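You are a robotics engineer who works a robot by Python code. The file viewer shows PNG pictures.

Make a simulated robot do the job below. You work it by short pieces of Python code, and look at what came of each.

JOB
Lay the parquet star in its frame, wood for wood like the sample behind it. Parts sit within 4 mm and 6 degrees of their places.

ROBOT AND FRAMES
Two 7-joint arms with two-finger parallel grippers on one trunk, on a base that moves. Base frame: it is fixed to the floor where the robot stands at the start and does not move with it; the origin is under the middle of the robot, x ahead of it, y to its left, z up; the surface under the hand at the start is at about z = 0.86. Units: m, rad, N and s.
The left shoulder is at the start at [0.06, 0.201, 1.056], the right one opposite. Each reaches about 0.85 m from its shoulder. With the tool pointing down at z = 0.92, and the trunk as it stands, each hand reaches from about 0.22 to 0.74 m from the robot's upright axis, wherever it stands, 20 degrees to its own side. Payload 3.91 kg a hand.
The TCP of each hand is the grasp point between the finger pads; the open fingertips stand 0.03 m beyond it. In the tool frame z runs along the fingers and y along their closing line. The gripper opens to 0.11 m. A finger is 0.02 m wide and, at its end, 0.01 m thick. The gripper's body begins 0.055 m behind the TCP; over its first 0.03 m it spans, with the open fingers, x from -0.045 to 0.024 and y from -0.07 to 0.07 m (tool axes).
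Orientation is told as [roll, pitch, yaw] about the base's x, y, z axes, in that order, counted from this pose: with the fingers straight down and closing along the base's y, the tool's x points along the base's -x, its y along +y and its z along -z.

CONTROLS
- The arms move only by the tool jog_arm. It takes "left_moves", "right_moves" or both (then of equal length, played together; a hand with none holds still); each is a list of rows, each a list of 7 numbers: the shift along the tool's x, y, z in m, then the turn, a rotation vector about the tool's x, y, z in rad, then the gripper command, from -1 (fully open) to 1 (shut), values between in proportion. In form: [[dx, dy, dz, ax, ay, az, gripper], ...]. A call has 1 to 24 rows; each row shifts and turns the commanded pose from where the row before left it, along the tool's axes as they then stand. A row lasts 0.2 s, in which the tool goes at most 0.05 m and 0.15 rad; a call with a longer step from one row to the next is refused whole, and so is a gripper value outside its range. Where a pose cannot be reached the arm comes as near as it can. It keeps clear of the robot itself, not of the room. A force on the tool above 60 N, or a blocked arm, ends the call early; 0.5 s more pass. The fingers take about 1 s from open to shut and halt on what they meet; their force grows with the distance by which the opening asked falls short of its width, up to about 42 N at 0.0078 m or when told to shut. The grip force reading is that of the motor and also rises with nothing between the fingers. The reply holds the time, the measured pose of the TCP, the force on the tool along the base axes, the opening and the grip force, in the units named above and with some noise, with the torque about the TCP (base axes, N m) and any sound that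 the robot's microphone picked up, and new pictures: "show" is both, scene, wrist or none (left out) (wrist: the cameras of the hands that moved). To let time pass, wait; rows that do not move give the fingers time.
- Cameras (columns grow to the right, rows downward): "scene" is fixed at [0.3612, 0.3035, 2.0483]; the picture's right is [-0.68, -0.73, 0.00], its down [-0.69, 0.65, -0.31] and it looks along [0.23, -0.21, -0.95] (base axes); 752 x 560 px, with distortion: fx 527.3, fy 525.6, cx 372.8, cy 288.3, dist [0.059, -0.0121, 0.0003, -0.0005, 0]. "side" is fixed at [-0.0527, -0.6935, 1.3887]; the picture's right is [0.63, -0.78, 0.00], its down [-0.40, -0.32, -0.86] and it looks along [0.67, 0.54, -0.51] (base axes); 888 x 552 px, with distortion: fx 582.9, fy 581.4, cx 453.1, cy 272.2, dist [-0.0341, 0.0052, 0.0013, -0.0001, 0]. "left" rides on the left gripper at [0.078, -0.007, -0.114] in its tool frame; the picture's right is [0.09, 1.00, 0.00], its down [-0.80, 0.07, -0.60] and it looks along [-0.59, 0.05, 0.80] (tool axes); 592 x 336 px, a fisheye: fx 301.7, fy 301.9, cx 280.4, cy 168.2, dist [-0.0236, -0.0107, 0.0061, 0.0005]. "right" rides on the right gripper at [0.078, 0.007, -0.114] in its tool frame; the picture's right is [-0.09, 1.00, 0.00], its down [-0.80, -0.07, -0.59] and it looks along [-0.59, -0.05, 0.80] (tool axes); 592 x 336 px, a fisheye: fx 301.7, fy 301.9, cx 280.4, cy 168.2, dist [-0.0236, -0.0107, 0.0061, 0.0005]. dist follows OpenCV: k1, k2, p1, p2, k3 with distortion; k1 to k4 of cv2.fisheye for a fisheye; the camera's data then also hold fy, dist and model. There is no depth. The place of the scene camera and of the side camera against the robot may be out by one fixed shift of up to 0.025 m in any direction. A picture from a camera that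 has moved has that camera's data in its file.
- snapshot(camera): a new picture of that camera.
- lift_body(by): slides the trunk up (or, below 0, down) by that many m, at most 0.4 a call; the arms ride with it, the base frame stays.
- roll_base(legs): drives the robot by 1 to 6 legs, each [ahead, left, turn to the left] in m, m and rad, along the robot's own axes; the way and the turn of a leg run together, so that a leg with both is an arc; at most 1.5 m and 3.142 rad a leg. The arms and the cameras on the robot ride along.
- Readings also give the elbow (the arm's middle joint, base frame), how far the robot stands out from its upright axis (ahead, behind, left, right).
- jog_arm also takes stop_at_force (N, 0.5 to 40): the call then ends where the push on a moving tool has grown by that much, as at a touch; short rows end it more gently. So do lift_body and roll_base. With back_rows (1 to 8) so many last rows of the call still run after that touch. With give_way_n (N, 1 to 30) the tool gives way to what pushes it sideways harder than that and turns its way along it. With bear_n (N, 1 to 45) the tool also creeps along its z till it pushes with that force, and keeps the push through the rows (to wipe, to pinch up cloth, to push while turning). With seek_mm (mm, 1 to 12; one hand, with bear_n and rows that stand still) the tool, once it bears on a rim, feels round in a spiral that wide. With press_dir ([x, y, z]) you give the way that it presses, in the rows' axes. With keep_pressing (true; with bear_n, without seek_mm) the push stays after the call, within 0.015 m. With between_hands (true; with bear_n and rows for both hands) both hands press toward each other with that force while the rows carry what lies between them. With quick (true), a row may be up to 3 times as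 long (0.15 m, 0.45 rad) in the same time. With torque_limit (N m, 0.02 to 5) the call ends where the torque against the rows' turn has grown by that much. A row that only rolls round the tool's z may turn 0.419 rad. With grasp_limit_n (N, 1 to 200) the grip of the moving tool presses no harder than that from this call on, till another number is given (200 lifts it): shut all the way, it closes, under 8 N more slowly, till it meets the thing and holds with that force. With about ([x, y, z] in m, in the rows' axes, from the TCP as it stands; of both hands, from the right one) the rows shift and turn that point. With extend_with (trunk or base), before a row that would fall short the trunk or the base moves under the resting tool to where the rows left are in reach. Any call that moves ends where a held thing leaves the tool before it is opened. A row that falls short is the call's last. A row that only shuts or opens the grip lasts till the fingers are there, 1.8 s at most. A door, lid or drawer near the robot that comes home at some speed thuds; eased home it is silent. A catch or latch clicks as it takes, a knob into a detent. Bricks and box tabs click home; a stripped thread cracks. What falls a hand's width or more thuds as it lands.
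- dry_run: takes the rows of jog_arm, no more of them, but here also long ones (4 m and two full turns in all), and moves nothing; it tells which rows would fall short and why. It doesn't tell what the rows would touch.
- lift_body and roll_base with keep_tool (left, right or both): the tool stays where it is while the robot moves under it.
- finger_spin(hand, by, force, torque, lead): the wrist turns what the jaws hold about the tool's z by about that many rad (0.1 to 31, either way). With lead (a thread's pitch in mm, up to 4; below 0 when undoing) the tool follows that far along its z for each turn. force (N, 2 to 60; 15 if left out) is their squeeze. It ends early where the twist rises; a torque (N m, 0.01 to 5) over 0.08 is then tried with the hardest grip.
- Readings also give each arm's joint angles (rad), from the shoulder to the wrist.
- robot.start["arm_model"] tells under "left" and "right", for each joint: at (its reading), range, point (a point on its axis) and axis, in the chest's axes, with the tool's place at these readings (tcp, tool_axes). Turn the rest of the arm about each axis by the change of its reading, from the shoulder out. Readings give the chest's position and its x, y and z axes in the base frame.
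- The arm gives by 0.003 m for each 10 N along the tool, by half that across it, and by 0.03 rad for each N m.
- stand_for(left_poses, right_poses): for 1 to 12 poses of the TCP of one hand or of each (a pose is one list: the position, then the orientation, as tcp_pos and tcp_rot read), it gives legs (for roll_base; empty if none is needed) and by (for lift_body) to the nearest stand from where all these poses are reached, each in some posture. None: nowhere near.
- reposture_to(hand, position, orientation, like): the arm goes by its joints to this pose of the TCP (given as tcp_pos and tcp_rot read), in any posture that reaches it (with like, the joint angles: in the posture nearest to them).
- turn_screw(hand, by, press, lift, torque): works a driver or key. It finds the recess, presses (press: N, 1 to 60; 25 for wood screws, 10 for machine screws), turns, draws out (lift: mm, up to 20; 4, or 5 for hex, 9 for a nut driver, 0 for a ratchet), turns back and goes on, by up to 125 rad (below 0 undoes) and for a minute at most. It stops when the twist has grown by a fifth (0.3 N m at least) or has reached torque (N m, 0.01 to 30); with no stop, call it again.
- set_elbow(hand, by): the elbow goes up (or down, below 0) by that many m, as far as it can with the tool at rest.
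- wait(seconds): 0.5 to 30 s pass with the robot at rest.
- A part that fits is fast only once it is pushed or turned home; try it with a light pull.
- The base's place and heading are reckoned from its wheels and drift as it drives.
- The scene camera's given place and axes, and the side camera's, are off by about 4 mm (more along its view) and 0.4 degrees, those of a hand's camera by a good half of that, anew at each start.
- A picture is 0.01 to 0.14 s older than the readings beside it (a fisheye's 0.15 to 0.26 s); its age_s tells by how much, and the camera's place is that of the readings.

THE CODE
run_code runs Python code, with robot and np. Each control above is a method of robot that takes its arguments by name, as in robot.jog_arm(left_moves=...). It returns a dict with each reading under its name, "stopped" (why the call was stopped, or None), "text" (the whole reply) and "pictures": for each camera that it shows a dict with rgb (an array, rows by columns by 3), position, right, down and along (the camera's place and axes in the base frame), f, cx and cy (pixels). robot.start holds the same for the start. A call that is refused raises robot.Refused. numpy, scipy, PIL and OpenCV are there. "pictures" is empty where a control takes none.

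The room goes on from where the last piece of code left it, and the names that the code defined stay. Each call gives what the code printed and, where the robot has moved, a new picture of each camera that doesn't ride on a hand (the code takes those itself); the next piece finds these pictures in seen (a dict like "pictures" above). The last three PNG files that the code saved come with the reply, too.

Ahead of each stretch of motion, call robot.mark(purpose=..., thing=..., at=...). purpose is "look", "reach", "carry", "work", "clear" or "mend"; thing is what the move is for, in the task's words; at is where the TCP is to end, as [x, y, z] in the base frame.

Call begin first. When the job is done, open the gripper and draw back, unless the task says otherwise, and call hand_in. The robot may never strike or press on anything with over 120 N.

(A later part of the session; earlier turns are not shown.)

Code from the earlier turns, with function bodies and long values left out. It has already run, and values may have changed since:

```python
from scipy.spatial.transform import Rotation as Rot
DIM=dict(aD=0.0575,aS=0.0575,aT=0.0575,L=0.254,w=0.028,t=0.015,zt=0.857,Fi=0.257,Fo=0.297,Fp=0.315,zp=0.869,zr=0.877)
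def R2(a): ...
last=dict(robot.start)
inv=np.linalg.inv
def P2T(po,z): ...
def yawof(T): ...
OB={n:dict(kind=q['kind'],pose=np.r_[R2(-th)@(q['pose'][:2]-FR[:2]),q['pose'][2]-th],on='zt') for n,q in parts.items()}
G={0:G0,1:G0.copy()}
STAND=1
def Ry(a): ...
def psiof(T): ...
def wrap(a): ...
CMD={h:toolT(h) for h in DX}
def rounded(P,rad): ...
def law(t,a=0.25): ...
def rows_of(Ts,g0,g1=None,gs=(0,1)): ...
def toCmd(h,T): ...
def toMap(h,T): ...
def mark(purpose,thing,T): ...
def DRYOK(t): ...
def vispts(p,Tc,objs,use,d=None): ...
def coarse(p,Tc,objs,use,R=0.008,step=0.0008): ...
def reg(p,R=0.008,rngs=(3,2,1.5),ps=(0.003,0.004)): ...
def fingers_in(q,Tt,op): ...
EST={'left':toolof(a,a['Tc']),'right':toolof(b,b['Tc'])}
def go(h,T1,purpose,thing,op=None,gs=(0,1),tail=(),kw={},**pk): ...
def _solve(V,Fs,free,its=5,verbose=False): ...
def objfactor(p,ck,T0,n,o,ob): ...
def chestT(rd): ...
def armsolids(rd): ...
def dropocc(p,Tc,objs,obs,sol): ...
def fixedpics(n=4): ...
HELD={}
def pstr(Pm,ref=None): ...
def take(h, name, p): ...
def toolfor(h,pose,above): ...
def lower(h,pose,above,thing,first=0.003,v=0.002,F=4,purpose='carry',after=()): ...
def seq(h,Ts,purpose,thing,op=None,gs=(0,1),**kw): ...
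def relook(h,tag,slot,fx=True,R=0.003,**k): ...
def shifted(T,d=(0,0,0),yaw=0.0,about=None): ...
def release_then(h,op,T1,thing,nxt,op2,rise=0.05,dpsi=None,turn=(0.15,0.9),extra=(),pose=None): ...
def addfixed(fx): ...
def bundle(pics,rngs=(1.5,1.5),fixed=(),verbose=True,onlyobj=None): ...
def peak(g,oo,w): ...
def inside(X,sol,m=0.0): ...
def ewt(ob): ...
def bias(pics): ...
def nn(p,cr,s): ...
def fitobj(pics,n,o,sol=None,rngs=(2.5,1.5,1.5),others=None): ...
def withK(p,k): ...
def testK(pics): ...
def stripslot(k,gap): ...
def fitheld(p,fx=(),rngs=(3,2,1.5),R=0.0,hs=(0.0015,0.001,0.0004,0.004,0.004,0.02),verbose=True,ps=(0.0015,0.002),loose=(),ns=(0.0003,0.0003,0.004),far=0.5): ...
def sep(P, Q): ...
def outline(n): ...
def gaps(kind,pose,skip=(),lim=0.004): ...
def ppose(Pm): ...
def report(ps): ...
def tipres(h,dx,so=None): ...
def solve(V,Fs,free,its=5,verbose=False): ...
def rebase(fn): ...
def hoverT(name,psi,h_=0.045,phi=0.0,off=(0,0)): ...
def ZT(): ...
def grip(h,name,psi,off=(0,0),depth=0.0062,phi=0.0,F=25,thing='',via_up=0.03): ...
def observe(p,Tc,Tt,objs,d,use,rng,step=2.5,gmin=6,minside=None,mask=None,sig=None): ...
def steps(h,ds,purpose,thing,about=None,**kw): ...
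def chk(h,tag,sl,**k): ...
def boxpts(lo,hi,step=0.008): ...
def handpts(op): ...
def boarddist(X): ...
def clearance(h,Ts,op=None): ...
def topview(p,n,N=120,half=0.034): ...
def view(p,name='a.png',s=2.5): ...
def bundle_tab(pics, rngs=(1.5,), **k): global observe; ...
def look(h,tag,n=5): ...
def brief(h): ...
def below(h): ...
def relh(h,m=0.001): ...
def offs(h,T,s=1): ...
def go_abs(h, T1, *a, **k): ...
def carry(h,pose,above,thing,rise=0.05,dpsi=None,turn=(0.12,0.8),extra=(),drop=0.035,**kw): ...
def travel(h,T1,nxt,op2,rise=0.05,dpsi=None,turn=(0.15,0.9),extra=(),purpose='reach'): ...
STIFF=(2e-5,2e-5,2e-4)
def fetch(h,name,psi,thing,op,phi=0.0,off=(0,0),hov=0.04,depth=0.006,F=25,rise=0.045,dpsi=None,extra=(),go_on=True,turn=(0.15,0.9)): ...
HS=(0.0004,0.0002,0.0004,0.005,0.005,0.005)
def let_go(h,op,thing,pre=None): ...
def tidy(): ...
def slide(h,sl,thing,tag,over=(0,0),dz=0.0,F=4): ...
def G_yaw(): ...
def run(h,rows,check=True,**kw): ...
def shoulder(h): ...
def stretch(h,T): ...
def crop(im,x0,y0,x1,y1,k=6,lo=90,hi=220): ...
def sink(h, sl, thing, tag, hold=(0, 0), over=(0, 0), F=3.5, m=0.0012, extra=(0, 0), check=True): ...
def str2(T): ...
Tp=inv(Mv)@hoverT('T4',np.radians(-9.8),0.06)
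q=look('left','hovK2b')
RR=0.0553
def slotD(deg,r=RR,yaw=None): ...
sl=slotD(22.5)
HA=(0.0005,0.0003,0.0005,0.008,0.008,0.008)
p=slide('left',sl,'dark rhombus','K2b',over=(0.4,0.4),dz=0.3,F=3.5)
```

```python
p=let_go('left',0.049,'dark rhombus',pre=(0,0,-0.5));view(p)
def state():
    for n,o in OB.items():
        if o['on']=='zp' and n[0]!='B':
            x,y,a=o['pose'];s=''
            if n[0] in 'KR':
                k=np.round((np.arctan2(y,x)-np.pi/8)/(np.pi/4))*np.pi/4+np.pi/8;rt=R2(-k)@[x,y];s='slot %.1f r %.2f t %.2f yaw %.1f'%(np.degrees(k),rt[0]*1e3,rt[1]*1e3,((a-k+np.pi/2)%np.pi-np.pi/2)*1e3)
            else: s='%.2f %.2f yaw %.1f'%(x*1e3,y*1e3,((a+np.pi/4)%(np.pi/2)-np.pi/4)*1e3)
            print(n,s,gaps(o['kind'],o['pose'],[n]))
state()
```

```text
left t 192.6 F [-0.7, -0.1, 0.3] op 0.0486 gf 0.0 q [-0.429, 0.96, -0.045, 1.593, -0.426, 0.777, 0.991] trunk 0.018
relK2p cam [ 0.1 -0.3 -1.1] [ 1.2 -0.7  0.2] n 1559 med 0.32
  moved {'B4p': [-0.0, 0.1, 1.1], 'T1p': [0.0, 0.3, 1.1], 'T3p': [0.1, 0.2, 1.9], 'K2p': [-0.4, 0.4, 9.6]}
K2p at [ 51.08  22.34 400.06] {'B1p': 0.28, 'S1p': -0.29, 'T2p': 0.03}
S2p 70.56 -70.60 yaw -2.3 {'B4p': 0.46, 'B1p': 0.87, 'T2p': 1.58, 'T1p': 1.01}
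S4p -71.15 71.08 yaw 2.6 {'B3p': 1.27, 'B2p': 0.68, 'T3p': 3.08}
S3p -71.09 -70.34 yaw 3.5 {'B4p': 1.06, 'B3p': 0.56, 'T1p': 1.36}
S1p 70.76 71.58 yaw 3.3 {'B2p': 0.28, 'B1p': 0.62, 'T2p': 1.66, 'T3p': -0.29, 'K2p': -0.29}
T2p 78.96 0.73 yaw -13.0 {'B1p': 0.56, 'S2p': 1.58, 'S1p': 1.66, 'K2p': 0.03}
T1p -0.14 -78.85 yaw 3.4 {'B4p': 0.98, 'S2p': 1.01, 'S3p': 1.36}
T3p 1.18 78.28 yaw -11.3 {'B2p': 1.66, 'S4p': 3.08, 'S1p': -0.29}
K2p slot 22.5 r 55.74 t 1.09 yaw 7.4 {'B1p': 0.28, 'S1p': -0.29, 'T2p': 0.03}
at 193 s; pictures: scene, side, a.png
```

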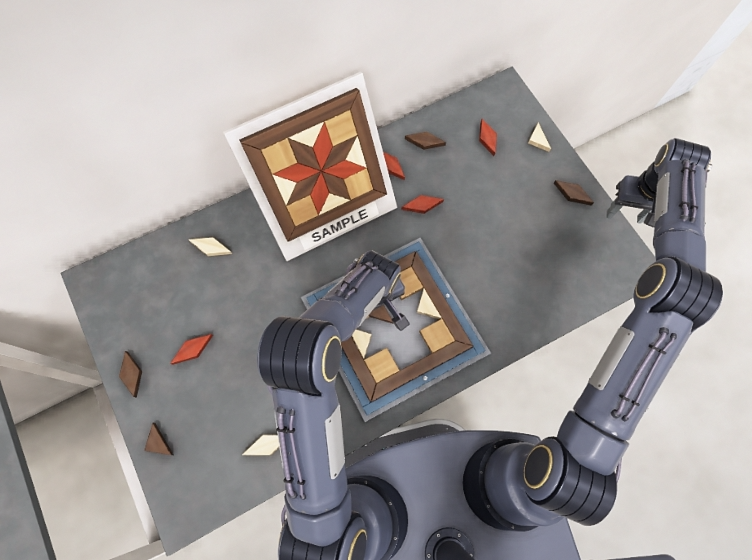

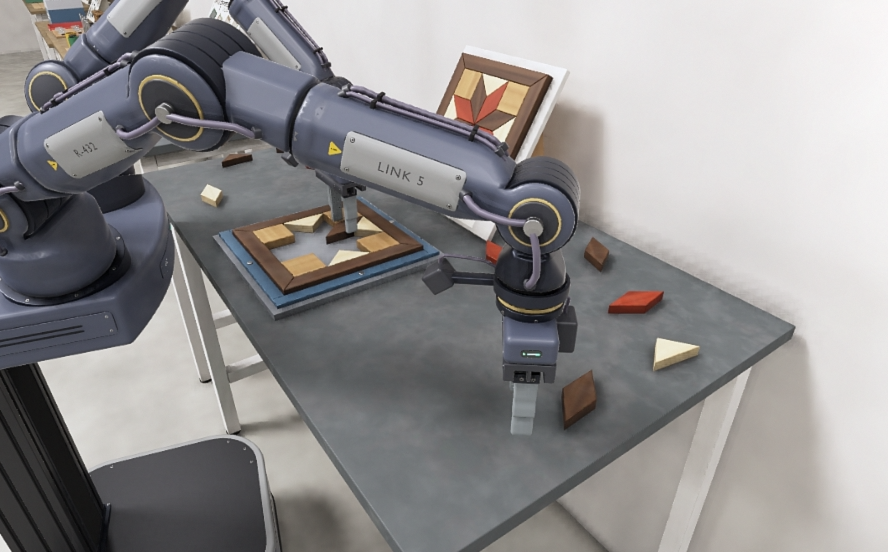

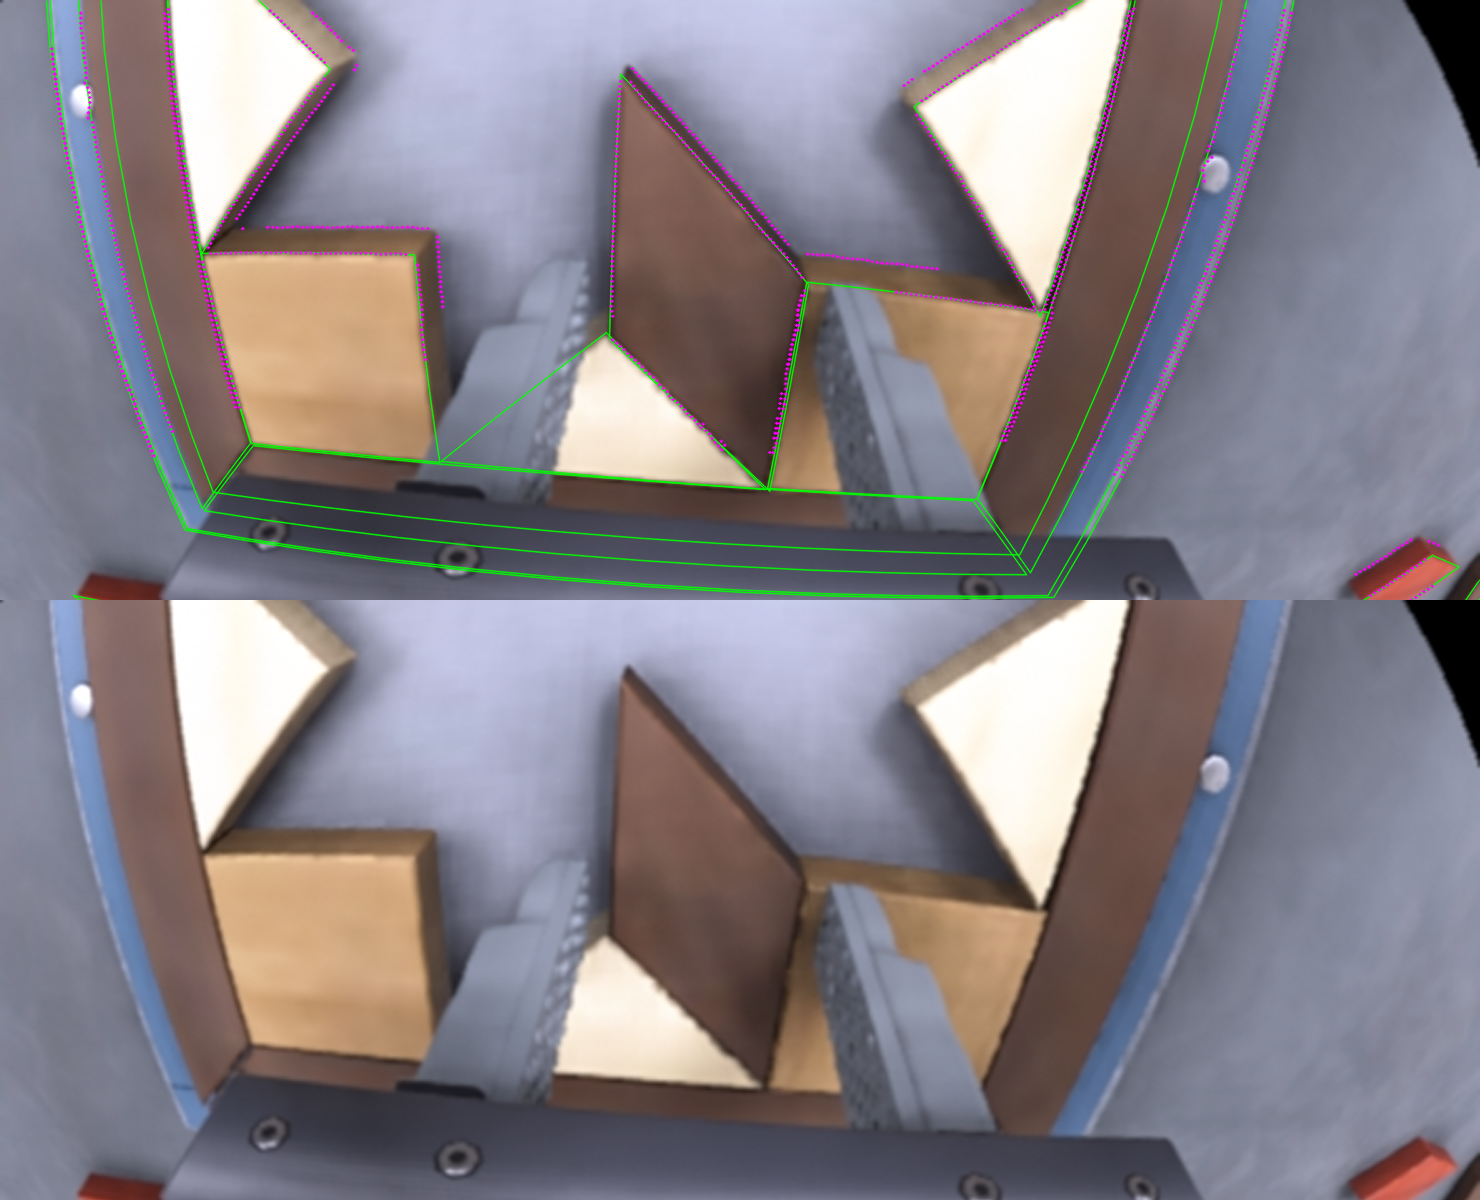

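```python
tidy()
def partT(sl,above,din=0.0,tilt=0.0,t=0.0):
    a=np.arctan2(sl[1],sl[0]);r_=np.array([np.cos(a),np.sin(a)]);t_=np.array([-np.sin(a),np.cos(a)])
    P=P2T(np.r_[sl[:2]-din*r_+t*t_,sl[2]],DIM['zp']+above);P[:3,:3]=Rot.from_rotvec(np.r_[t_,0]*tilt).as_matrix()@P[:3,:3];return P
def carryP(h,P,thing,rise=0.055,dpsi=None,turn=(0.12,0.8),extra=(),drop=0.028,**kw):
    T1=P@inv(HELD[h]['H']);A=inv(G[STAND])@CMD[h];a_=A[:3,3];B=offs(h,T1,-1);b_=B[:3,3];z=max(a_[2]+rise,b_[2]+drop)
    if dpsi is not None: dpsi=dpsi+wrap(psiof(B)-psiof(A)-dpsi)
    return go_abs(h,T1,'carry',thing,via=[[a_[0],a_[1],z],*extra,[b_[0],b_[1],z]],rad=[0.04]*(1+len(extra))+[0.02],turn=turn,dpsi=dpsi,vmax=0.036,**kw)
def rt(h,sl):
    Pm=EST[h]@HELD[h]['H'];a=np.arctan2(sl[1],sl[0]);d=R2(-a)@(Pm[:2,3]-sl[:2]);n=R2(-a)@Pm[:2,2]
    print('  out %.2f side %.2f mm, yaw %.1f, over floor %.1f, tilt out %.0f side %.0f'%(d[0]*1e3,d[1]*1e3,wrap(yawof(Pm)-sl[2])*1e3,(Pm[2,3]-DIM['zp'])*1e3,n[0]*1e3,n[1]*1e3),'F(out,side,z)',(R2(-a-G_yaw())@np.array(last['meanF'][:2])).round(1),last['meanF'][2])
p=fetch('left','K1',OB['K1']['pose'][2]+np.pi/8,'dark rhombus',0.056,depth=0.0056,rise=0.04);view(p)
```

```text
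left t 198.0 F [-0.6, -0.1, -0.1] op 0.0565 gf 0.1 q [0.663, 0.74, -0.073, 1.147, -0.244, 1.035, -0.14] trunk 0.018
hovK1 cam [0.7 0.1 1.7] [ 2.3  2.6 -0.4] n 418 med 0.3
  moved {'K1': [0.2, 0.6, 4.6]}
left t 200.6 F [0.3, 0.6, 1.4] op 0.0396 gf 23.0 q [0.681, 0.817, -0.079, 1.166, -0.241, 0.932, -0.127] trunk 0.018
gripK1 cam [ 0.1 -0.1 -0.1] [ 0.1 -0.2 -0.5] n 373 med 0.17
  held d [-0.    0.03  0.09] [-0.3 -0.4 -0.2] sd [0.17 0.2  0.4  2.93 2.97 3.66] n 157
tool-aim [ 0.3 -1.7  0.6] moved by the grip: xy [ 1.48 -1.11] mm yaw 0.3 mrad, -11.3 over floor, tilt [-0.5 -0.4] tip in part [-1.04 -0.86 11.13] op 0.0396
at 201 s; pictures: scene, side, a.png
```

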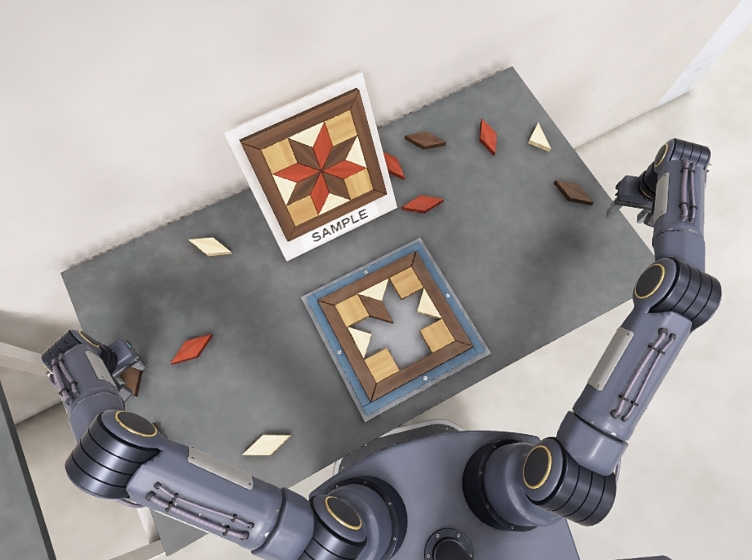

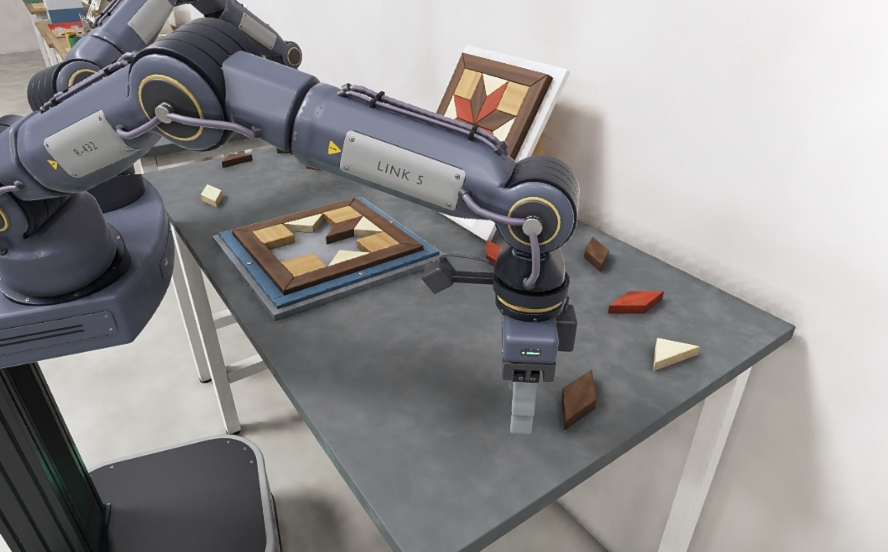

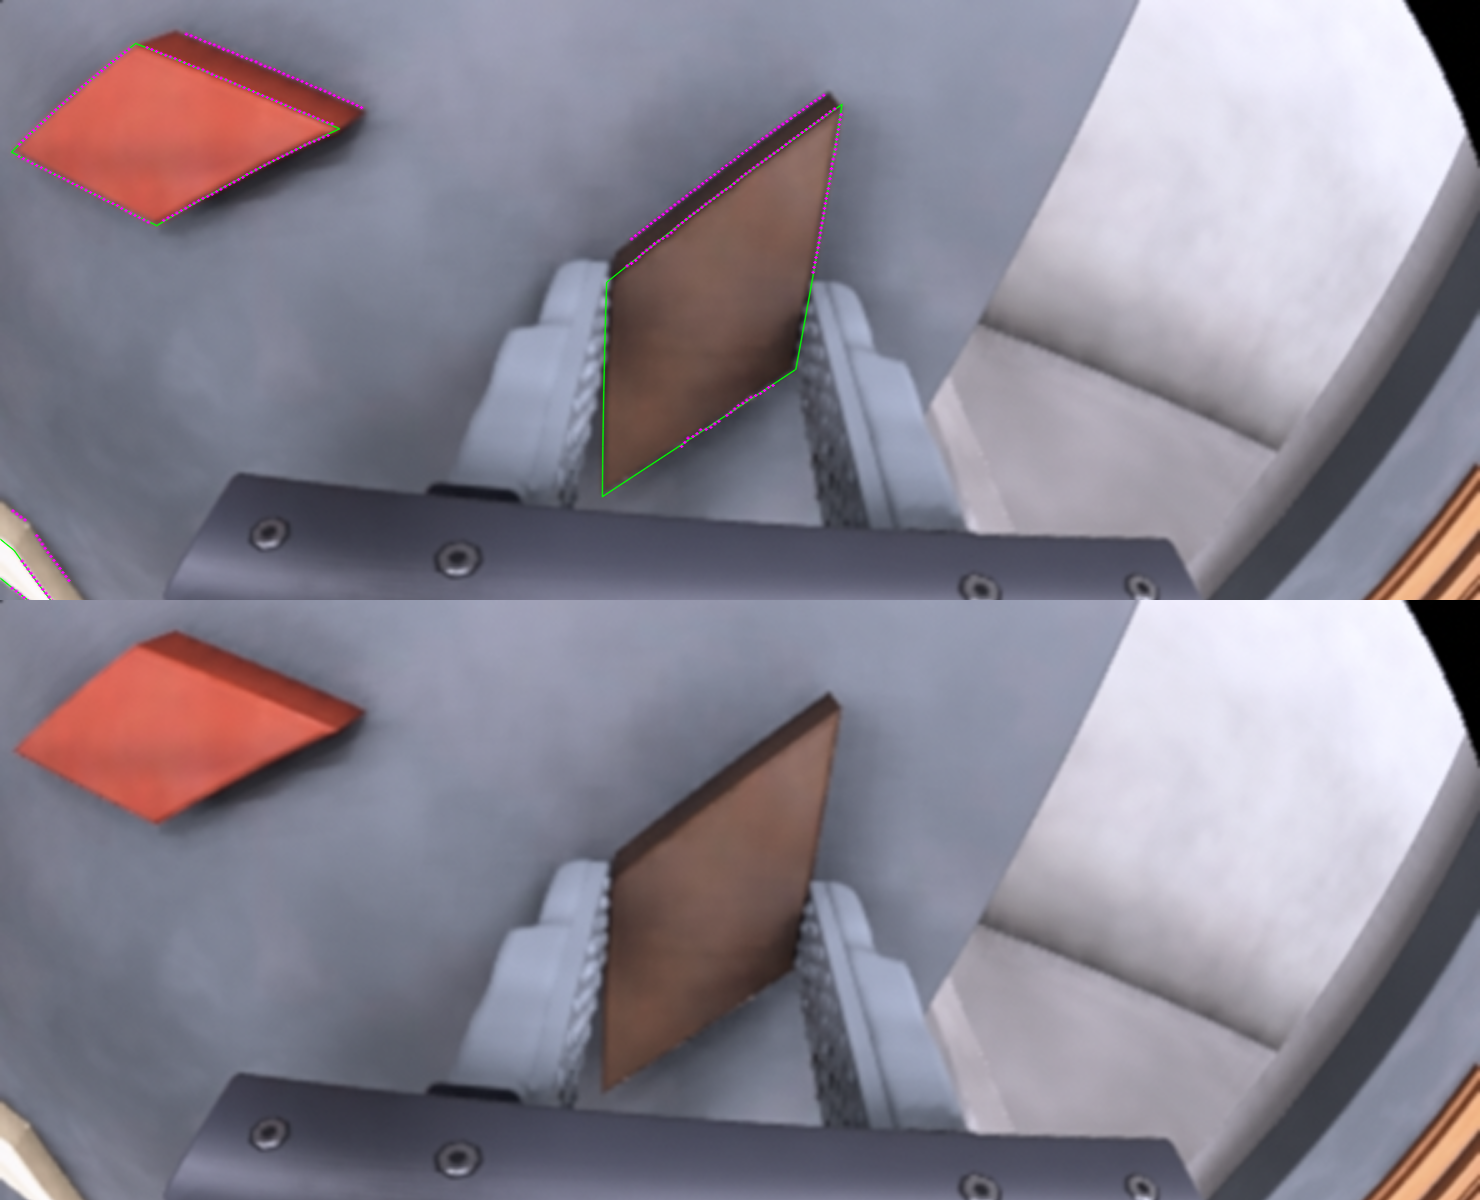

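```python
TI=0.09
sl=slotD(112.5,yaw=-67.5);P=partT(sl,0.019,0.009,TI);print(np.degrees(psiof(P@inv(HELD['left']['H']))),relh('left'))
carryP('left',P,'dark rhombus')
p=chk('left','K1a',sl,fx=False,R=0.004,hs=HA);rt('left',sl);view(p)
```

```text
-45.24423800850572 0.00591833783094976
left t 206.6 F [-0.7, -0.1, 0.2] op 0.0396 gf 22.9 q [-0.363, 0.789, 0.096, 1.943, -0.66, 0.579, 0.476] trunk 0.018
K1a cam [-0.7  0.4 -0.3] [-0.5 -2.   1.2] n 1260 med 0.19
  moved {'B4p': [0.4, -0.1, 2.3], 'B3p': [0.5, 0.2, -7.0], 'B2p': [-0.2, -0.4, -1.1], 'B1p': [0.2, -0.2, -4.2], 'S4p': [-0.2, 0.0, 1.4], 'S3p': [-0.2, -0.1, 0.4], 'T3p': [0.1, 0.3, -0.1], 'K2p': [0.2, -0.2, 1.0]}
  held d [-0.06  0.02 -0.2 ] [-3.1 -4.4 -2.6] sd [0.37 0.2  0.38 6.96 7.35 4.24] n 84
xy [ 4.26 -7.68] mm yaw 0.9 mrad, 18.0 over floor, tilt [-44.4  86.4]
  gaps {'T3p': 2.83, 'K2p': -1.2} tool-aim [ 0.57  0.74 -1.22] [-2.4 -4.8 -1.3] tq [-0.01, 0.01, 0.04]
  out -8.73 side -0.99 mm, yaw 0.9, over floor 18.0, tilt out 97 side 8 F(out,side,z) [ 0.3 -0. ] -0.45
at 207 s; pictures: scene, side, a.png
```

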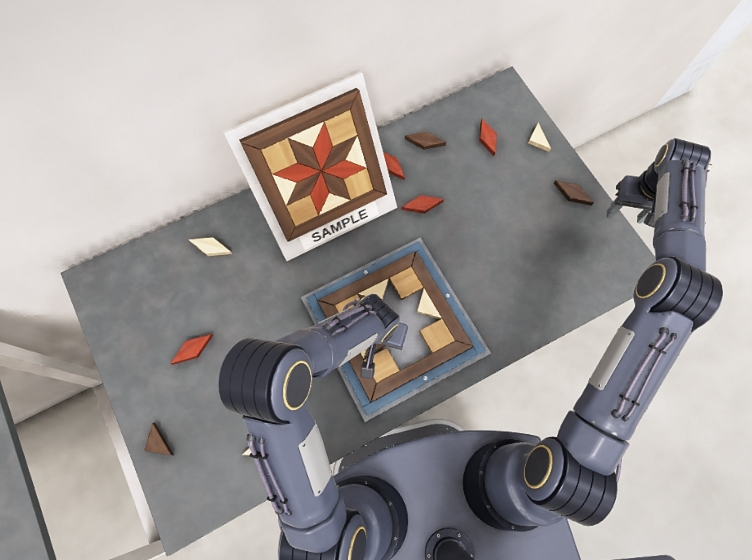

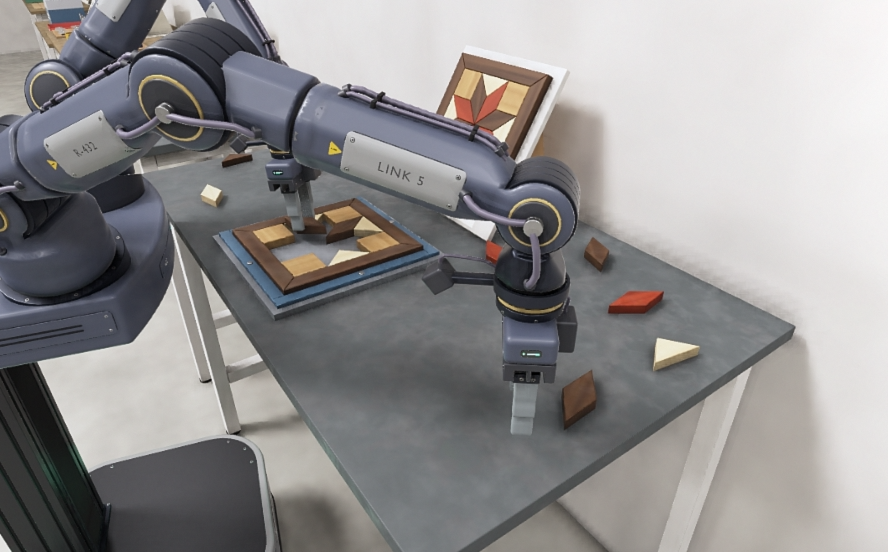

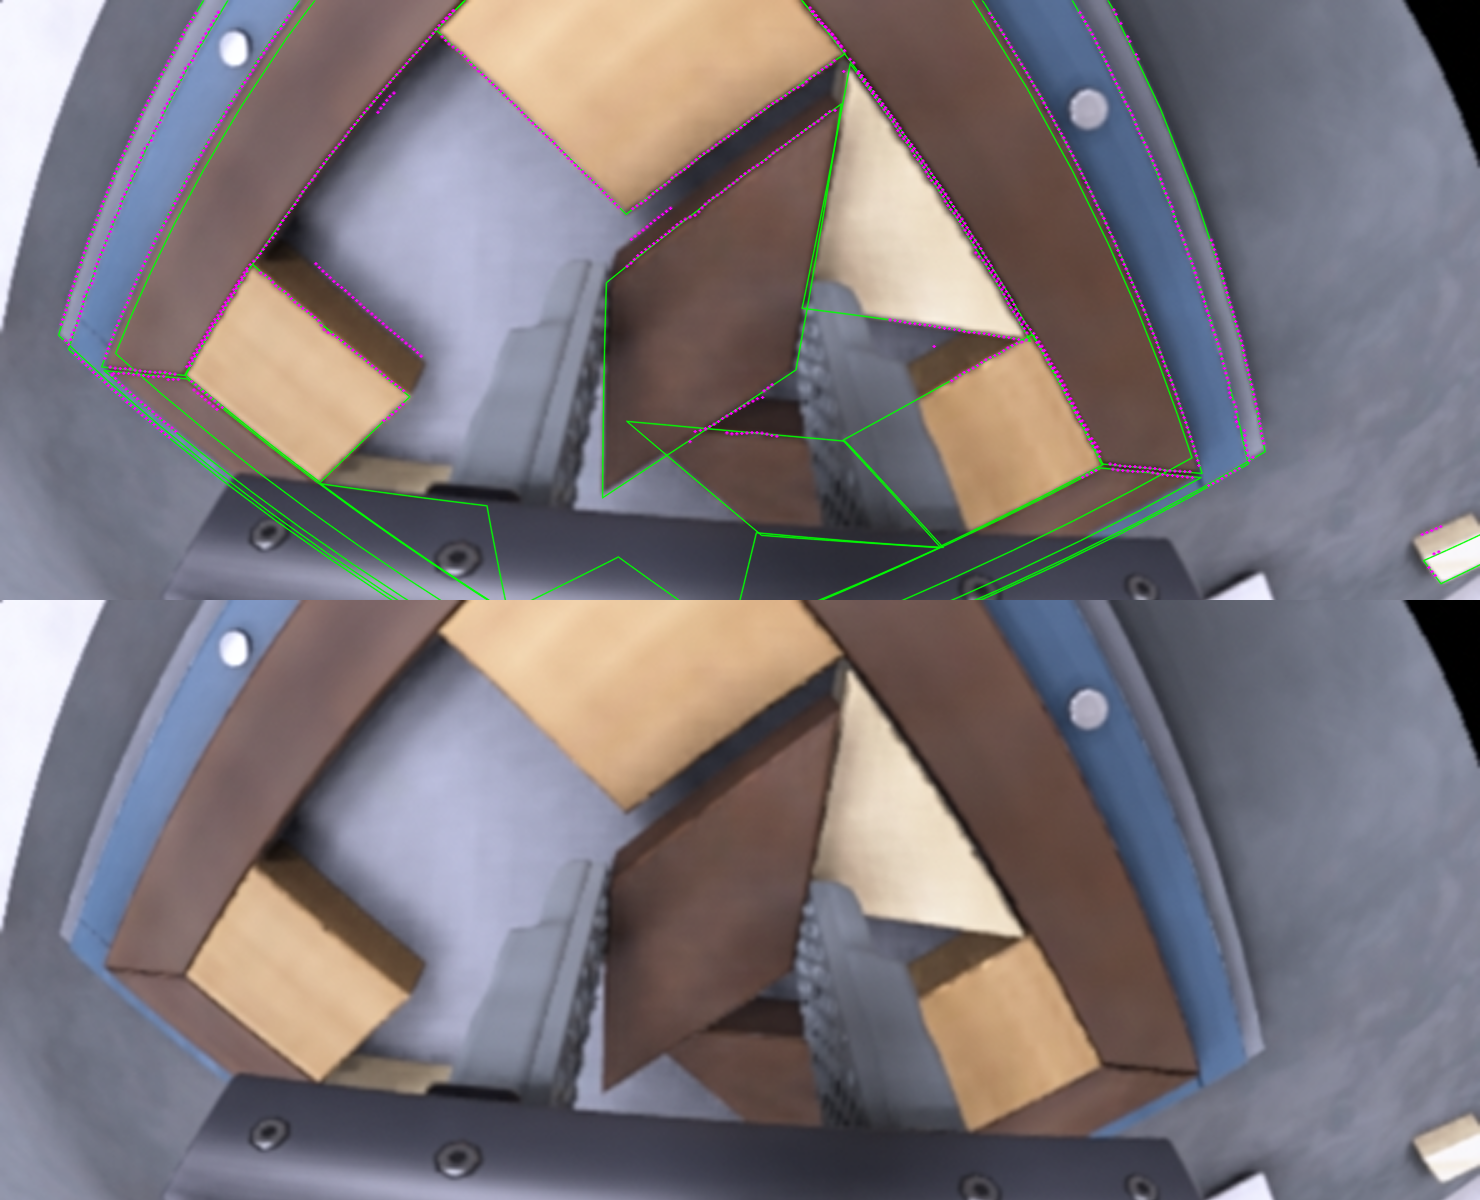

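```python
def wedge(h,sl,thing,over=0.0003,t=0.0,z=0.0172,ti=TI,sink_=True,slide_=True,F=4,m=0.0013,back=0.0):
    Pm=EST[h]@HELD[h]['H'];a=np.arctan2(sl[1],sl[0]);d0=-(R2(-a)@(Pm[:2,3]-sl[:2]))[0];Hi=inv(HELD[h]['H']);Ps=[]
    if slide_: Ps+=[partT(sl,z,d0*f-over*(1-f),ti,t) for f in (0.62,0.25,0.06,0.0)]
    if sink_:
        z1=relh(h,m);zl=max(0.0112,z1+0.0032)
        Ps+=[partT(sl,zz,-over+back*g,ti*f,t) for zz,f,g in ((0.0156,1,0.3),(0.0136,1,0.6),(zl,0.85,1),(zl+(z1-zl)*0.45,0.5,1),(zl+(z1-zl)*0.8,0.17,1),(z1,0,1))]
    r=seq(h,[EST[h].copy()]+[P@Hi for P in Ps],'carry',thing,stop_at_force=F);steps.aim=EST[h].copy();return r
wedge('left',sl,'dark rhombus',over=0.0004)
p=chk('left','K1b',sl,fx=False,hs=HS);rt('left',sl);view(p)
```

```text
STOPPED stopped in row 8 (left hand): the force on the tool changed by as much as was asked; the commanded pose now lies on the row's line, as far along as the tool got
left t 209.3 F [-0.5, -3.7, -0.6] op 0.0396 gf 22.2 q [-0.349, 0.787, 0.093, 1.958, -0.658, 0.571, 0.469] trunk 0.018
K1b cam [-1.1 -0.2 -0.9] [-1.4 -1.2 -0.3] n 1167 med 0.19
  moved {'B4p': [0.3, -0.0, -0.1], 'S4p': [-0.1, -0.0, 3.6], 'S3p': [-0.1, -0.1, 0.2], 'S1p': [0.1, -0.3, -0.5], 'T3p': [0.2, -0.2, 1.1]}
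  held d [ 0.01 -0.   -0.01] [-0.2  0.   0.6] sd [0.28 0.15 0.31 4.68 4.67 3.22] n 76
xy [ 0.81 -0.55] mm yaw 4.3 mrad, 14.0 over floor, tilt [-32.5  79.2]
  gaps {'B2p': 0.96, 'S4p': 1.63, 'T3p': 0.19, 'K2p': 2.12} tool-aim [ 0.84 -0.57  2.76] [-8.9 -2.7  4.9] tq [-0.11, 0.0, 0.03]
  out -0.82 side -0.54 mm, yaw 4.3, over floor 14.0, tilt out 86 side -0 F(out,side,z) [-4.   0.7] 0.67
at 210 s; pictures: scene, side, a.png
```

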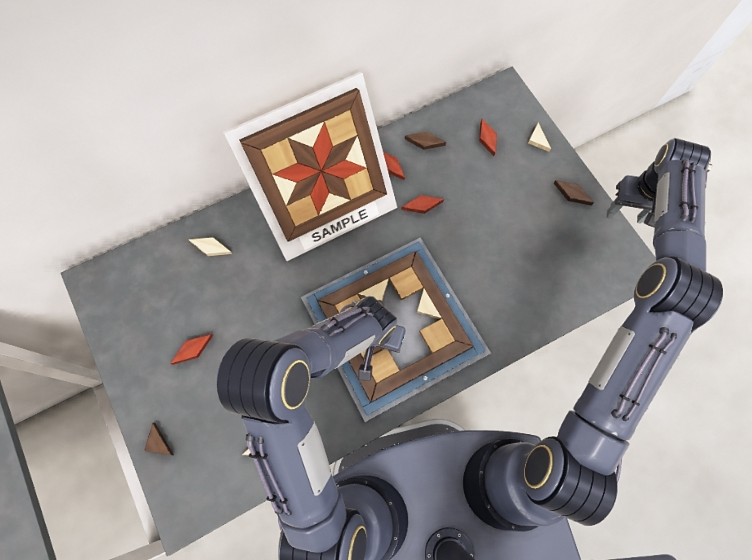

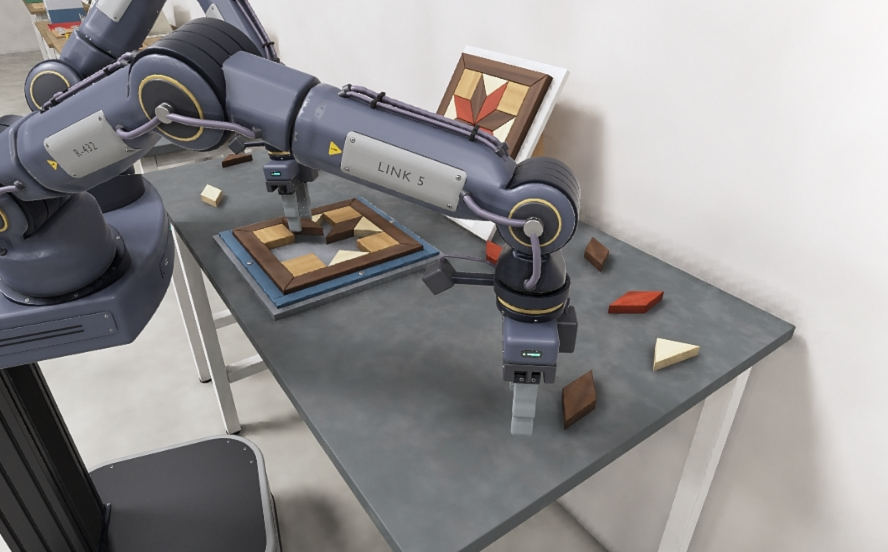

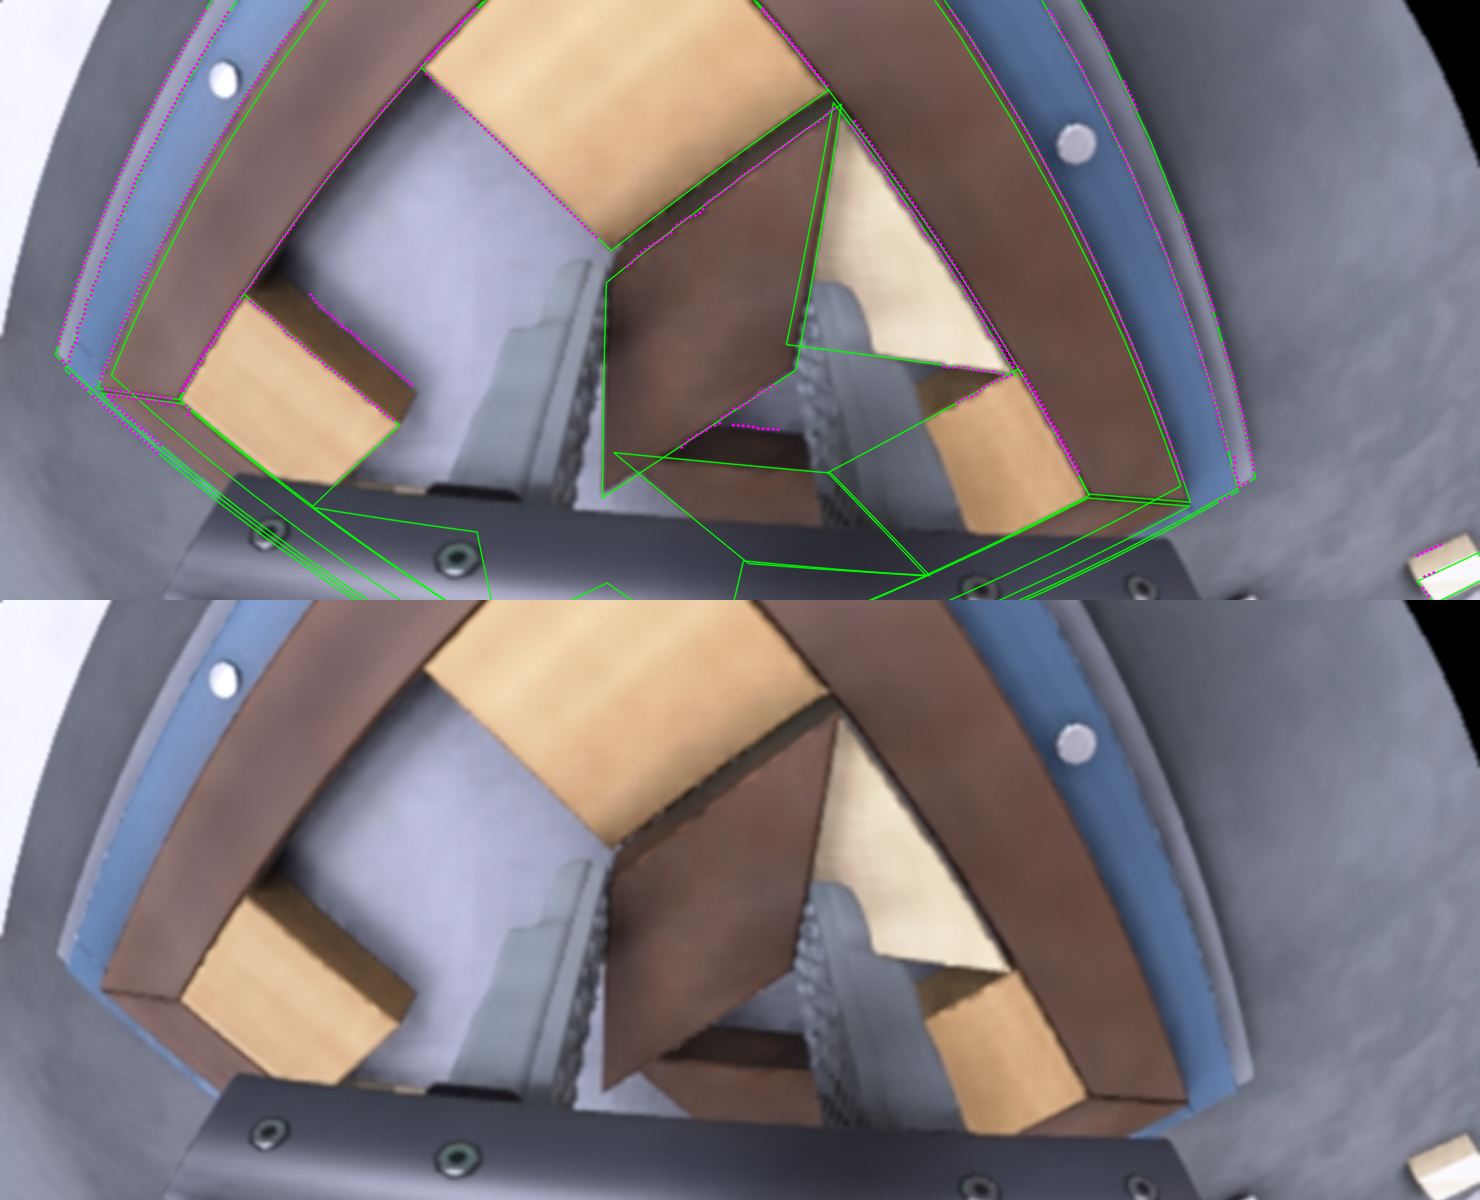

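```python
Hi=inv(HELD['left']['H']);z1=relh('left',0.0013)
Ps=[partT(sl,zz,0.0014,ti,0.0) for zz,ti in ((0.0135,0.07),(0.0115,0.045),(0.009,0.02),(z1+0.0008,0.005),(z1,0.0))]
seq('left',[EST['left'].copy()]+[P@Hi for P in Ps],'carry','dark rhombus',stop_at_force=6);steps.aim=EST['left'].copy()
p=chk('left','K1c',sl,fx=False,hs=HS);rt('left',sl);view(p)
def cmderr(h):
    Tn=offs(h,inv(G[STAND])@CMD[h]);Tt=EST[h];print('true-expected',((Tt-Tn)[:3,3]*1e3).round(1),(Rot.from_matrix(Tt[:3,:3]@Tn[:3,:3].T).as_rotvec()*1e3).round(1))
cmderr('left')
```

```text
left t 211.2 F [-0.5, -4.1, -0.1] op 0.0396 gf 22.4 q [-0.374, 0.846, 0.093, 1.885, -0.635, 0.681, 0.463] trunk 0.018
K1c cam [-1.4 -0.5  0.3] [-2.   0.9 -1. ] n 1208 med 0.16
  moved {'B4p': [0.2, 0.0, -0.8], 'S4p': [-0.2, 0.0, 0.8]}
  held d [ 0.1  -0.03 -0.13] [-1.5 -1.3 -0.1] sd [0.28 0.15 0.32 4.69 4.69 3.22] n 76
xy [-0.16 -0.44] mm yaw 0.5 mrad, 5.8 over floor, tilt [-0.1 -7.2]
  gaps {'B2p': 0.67, 'S4p': 0.8, 'T3p': 0.94, 'K2p': 3.28} tool-aim [-0.53  0.51 -0.91] [7.1 1.9 0.4] tq [-0.13, 0.05, 0.11]
  out -0.35 side 0.32 mm, yaw 0.5, over floor 5.8, tilt out -7 side 3 F(out,side,z) [-3.5  1.1] 0.03
true-expected [0.9 0.6 0.7] [-4.2 -5.7  4. ]
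at 212 s; pictures: scene, side, a.png
```

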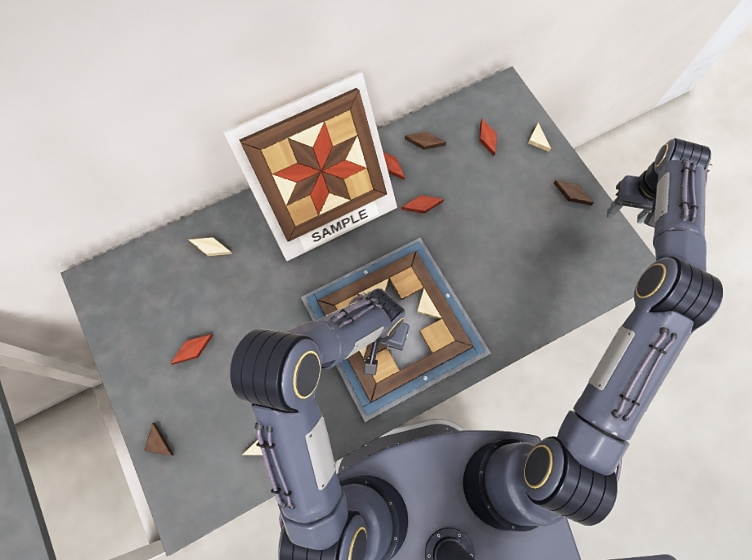

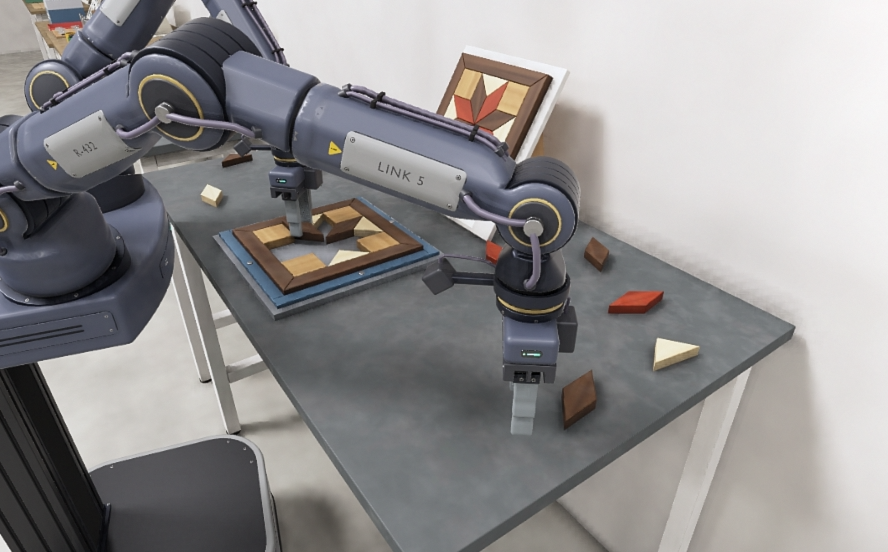

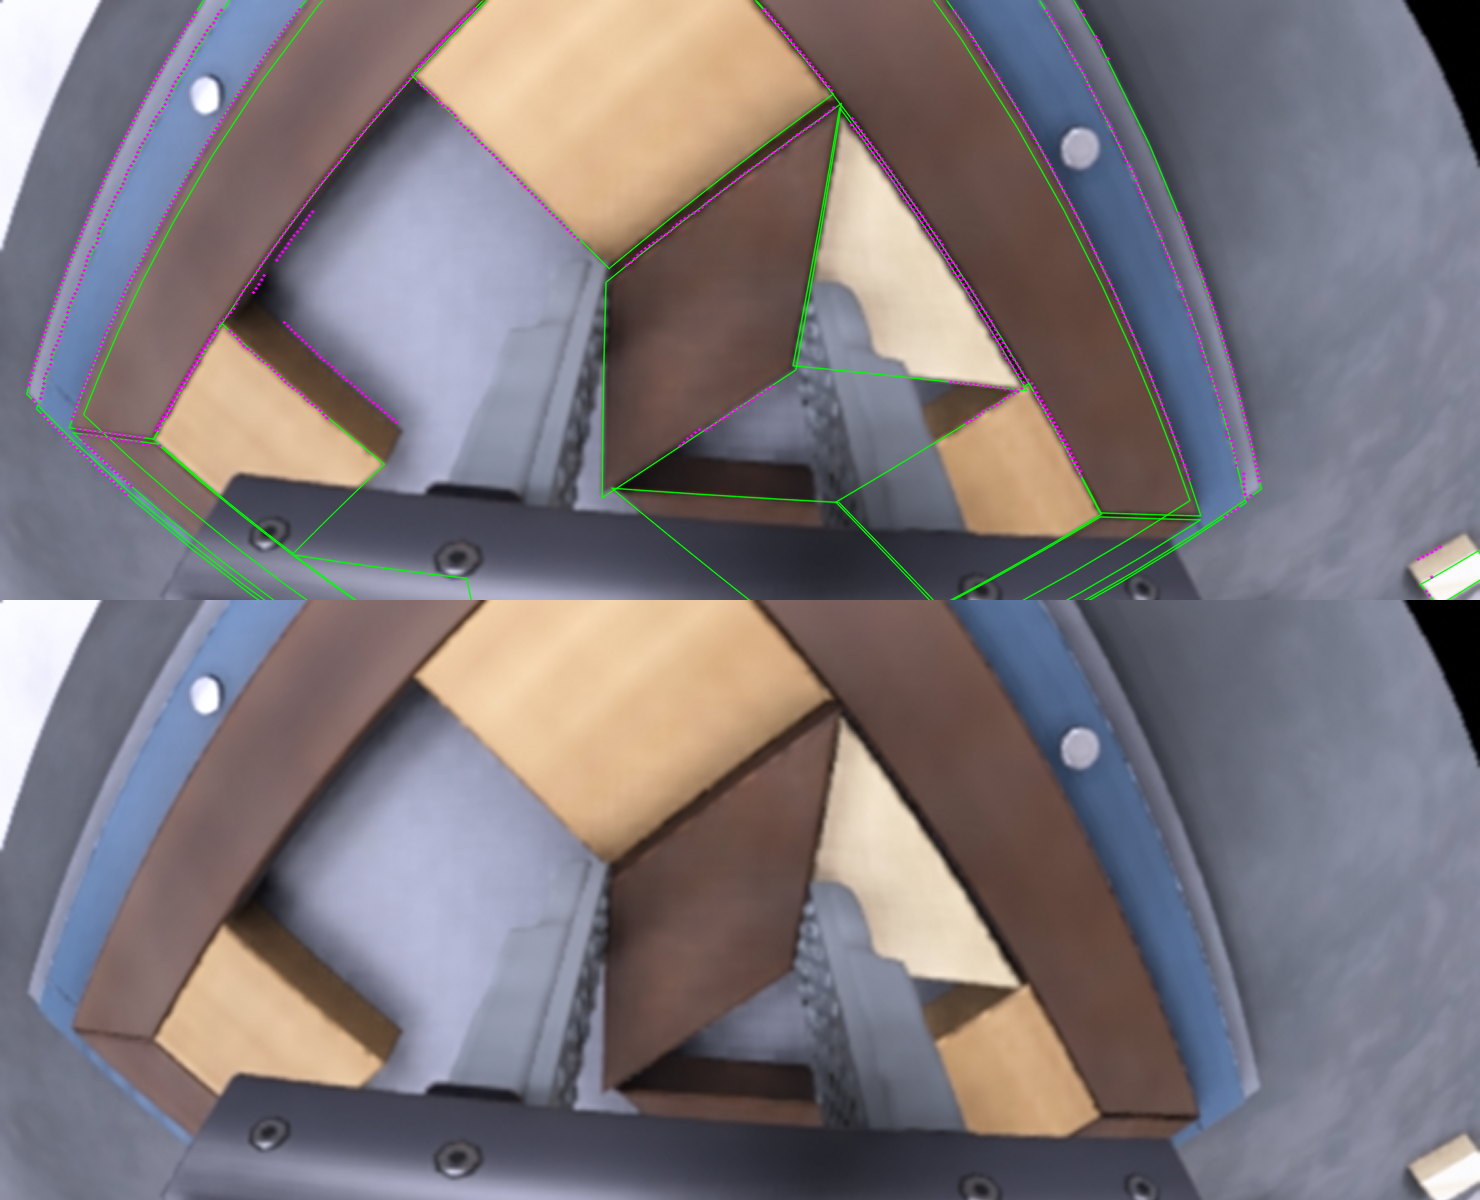

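```python
p=let_go('left',0.049,'dark rhombus',pre=(0.1,-1.0,0));cmderr('left');state();view(p)
```

```text
left t 212.8 F [0.0, 0.0, -0.1] op 0.0486 gf 0.1 q [-0.375, 0.852, 0.093, 1.878, -0.632, 0.691, 0.461] trunk 0.018
relK1p cam [ 0.2  0.9 -0.2] [ 2.9  0.  -0.2] n 1403 med 0.23
  moved {'B4p': [0.2, -0.0, -0.9], 'S4p': [0.3, 0.2, -4.5], 'S3p': [-0.1, 0.1, -0.8], 'S1p': [-0.1, 0.1, -0.4], 'T3p': [-0.7, 0.0, -0.6], 'K1p': [0.3, 0.0, 4.6]}
K1p at [  -20.89    49.66 -1172.96] {'B2p': 1.76, 'S4p': 0.99, 'T3p': 0.76, 'K2p': 2.62}
true-expected [1.1 1.8 0.4] [-1.3 -5.6  3.8]
S2p 70.56 -70.60 yaw -2.3 {'B4p': 0.53, 'B1p': 0.79, 'T2p': 1.58, 'T1p': 1.01}
S4p -71.28 71.31 yaw 3.9 {'B3p': -0.21, 'B2p': 0.16, 'T3p': 2.94, 'K1p': 0.99}
S3p -71.45 -70.45 yaw 3.8 {'B4p': 1.13, 'B3p': 0.06, 'T1p': 1.72}
S1p 70.85 71.36 yaw 1.1 {'B2p': -0.02, 'B1p': 0.96, 'T2p': 1.37, 'T3p': 0.16, 'K2p': -0.38}
T2p 78.96 0.73 yaw -13.0 {'B1p': 0.92, 'S2p': 1.58, 'S1p': 1.37, 'K2p': -0.34}
T1p -0.14 -78.85 yaw 3.4 {'B4p': 1.12, 'S2p': 1.01, 'S3p': 1.72}
T3p 0.87 78.39 yaw -11.6 {'B2p': 1.29, 'S4p': 2.94, 'S1p': 0.16, 'K1p': 0.76}
K2p slot 22.5 r 55.88 t 0.76 yaw 8.4 {'B1p': 0.41, 'S1p': -0.38, 'T2p': -0.34, 'K1p': 2.62}
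K1p slot 112.5 r 53.88 t 0.29 yaw 5.1 {'B2p': 1.76, 'S4p': 0.99, 'T3p': 0.76, 'K2p': 2.62}
at 213 s; pictures: scene, side, a.png
```

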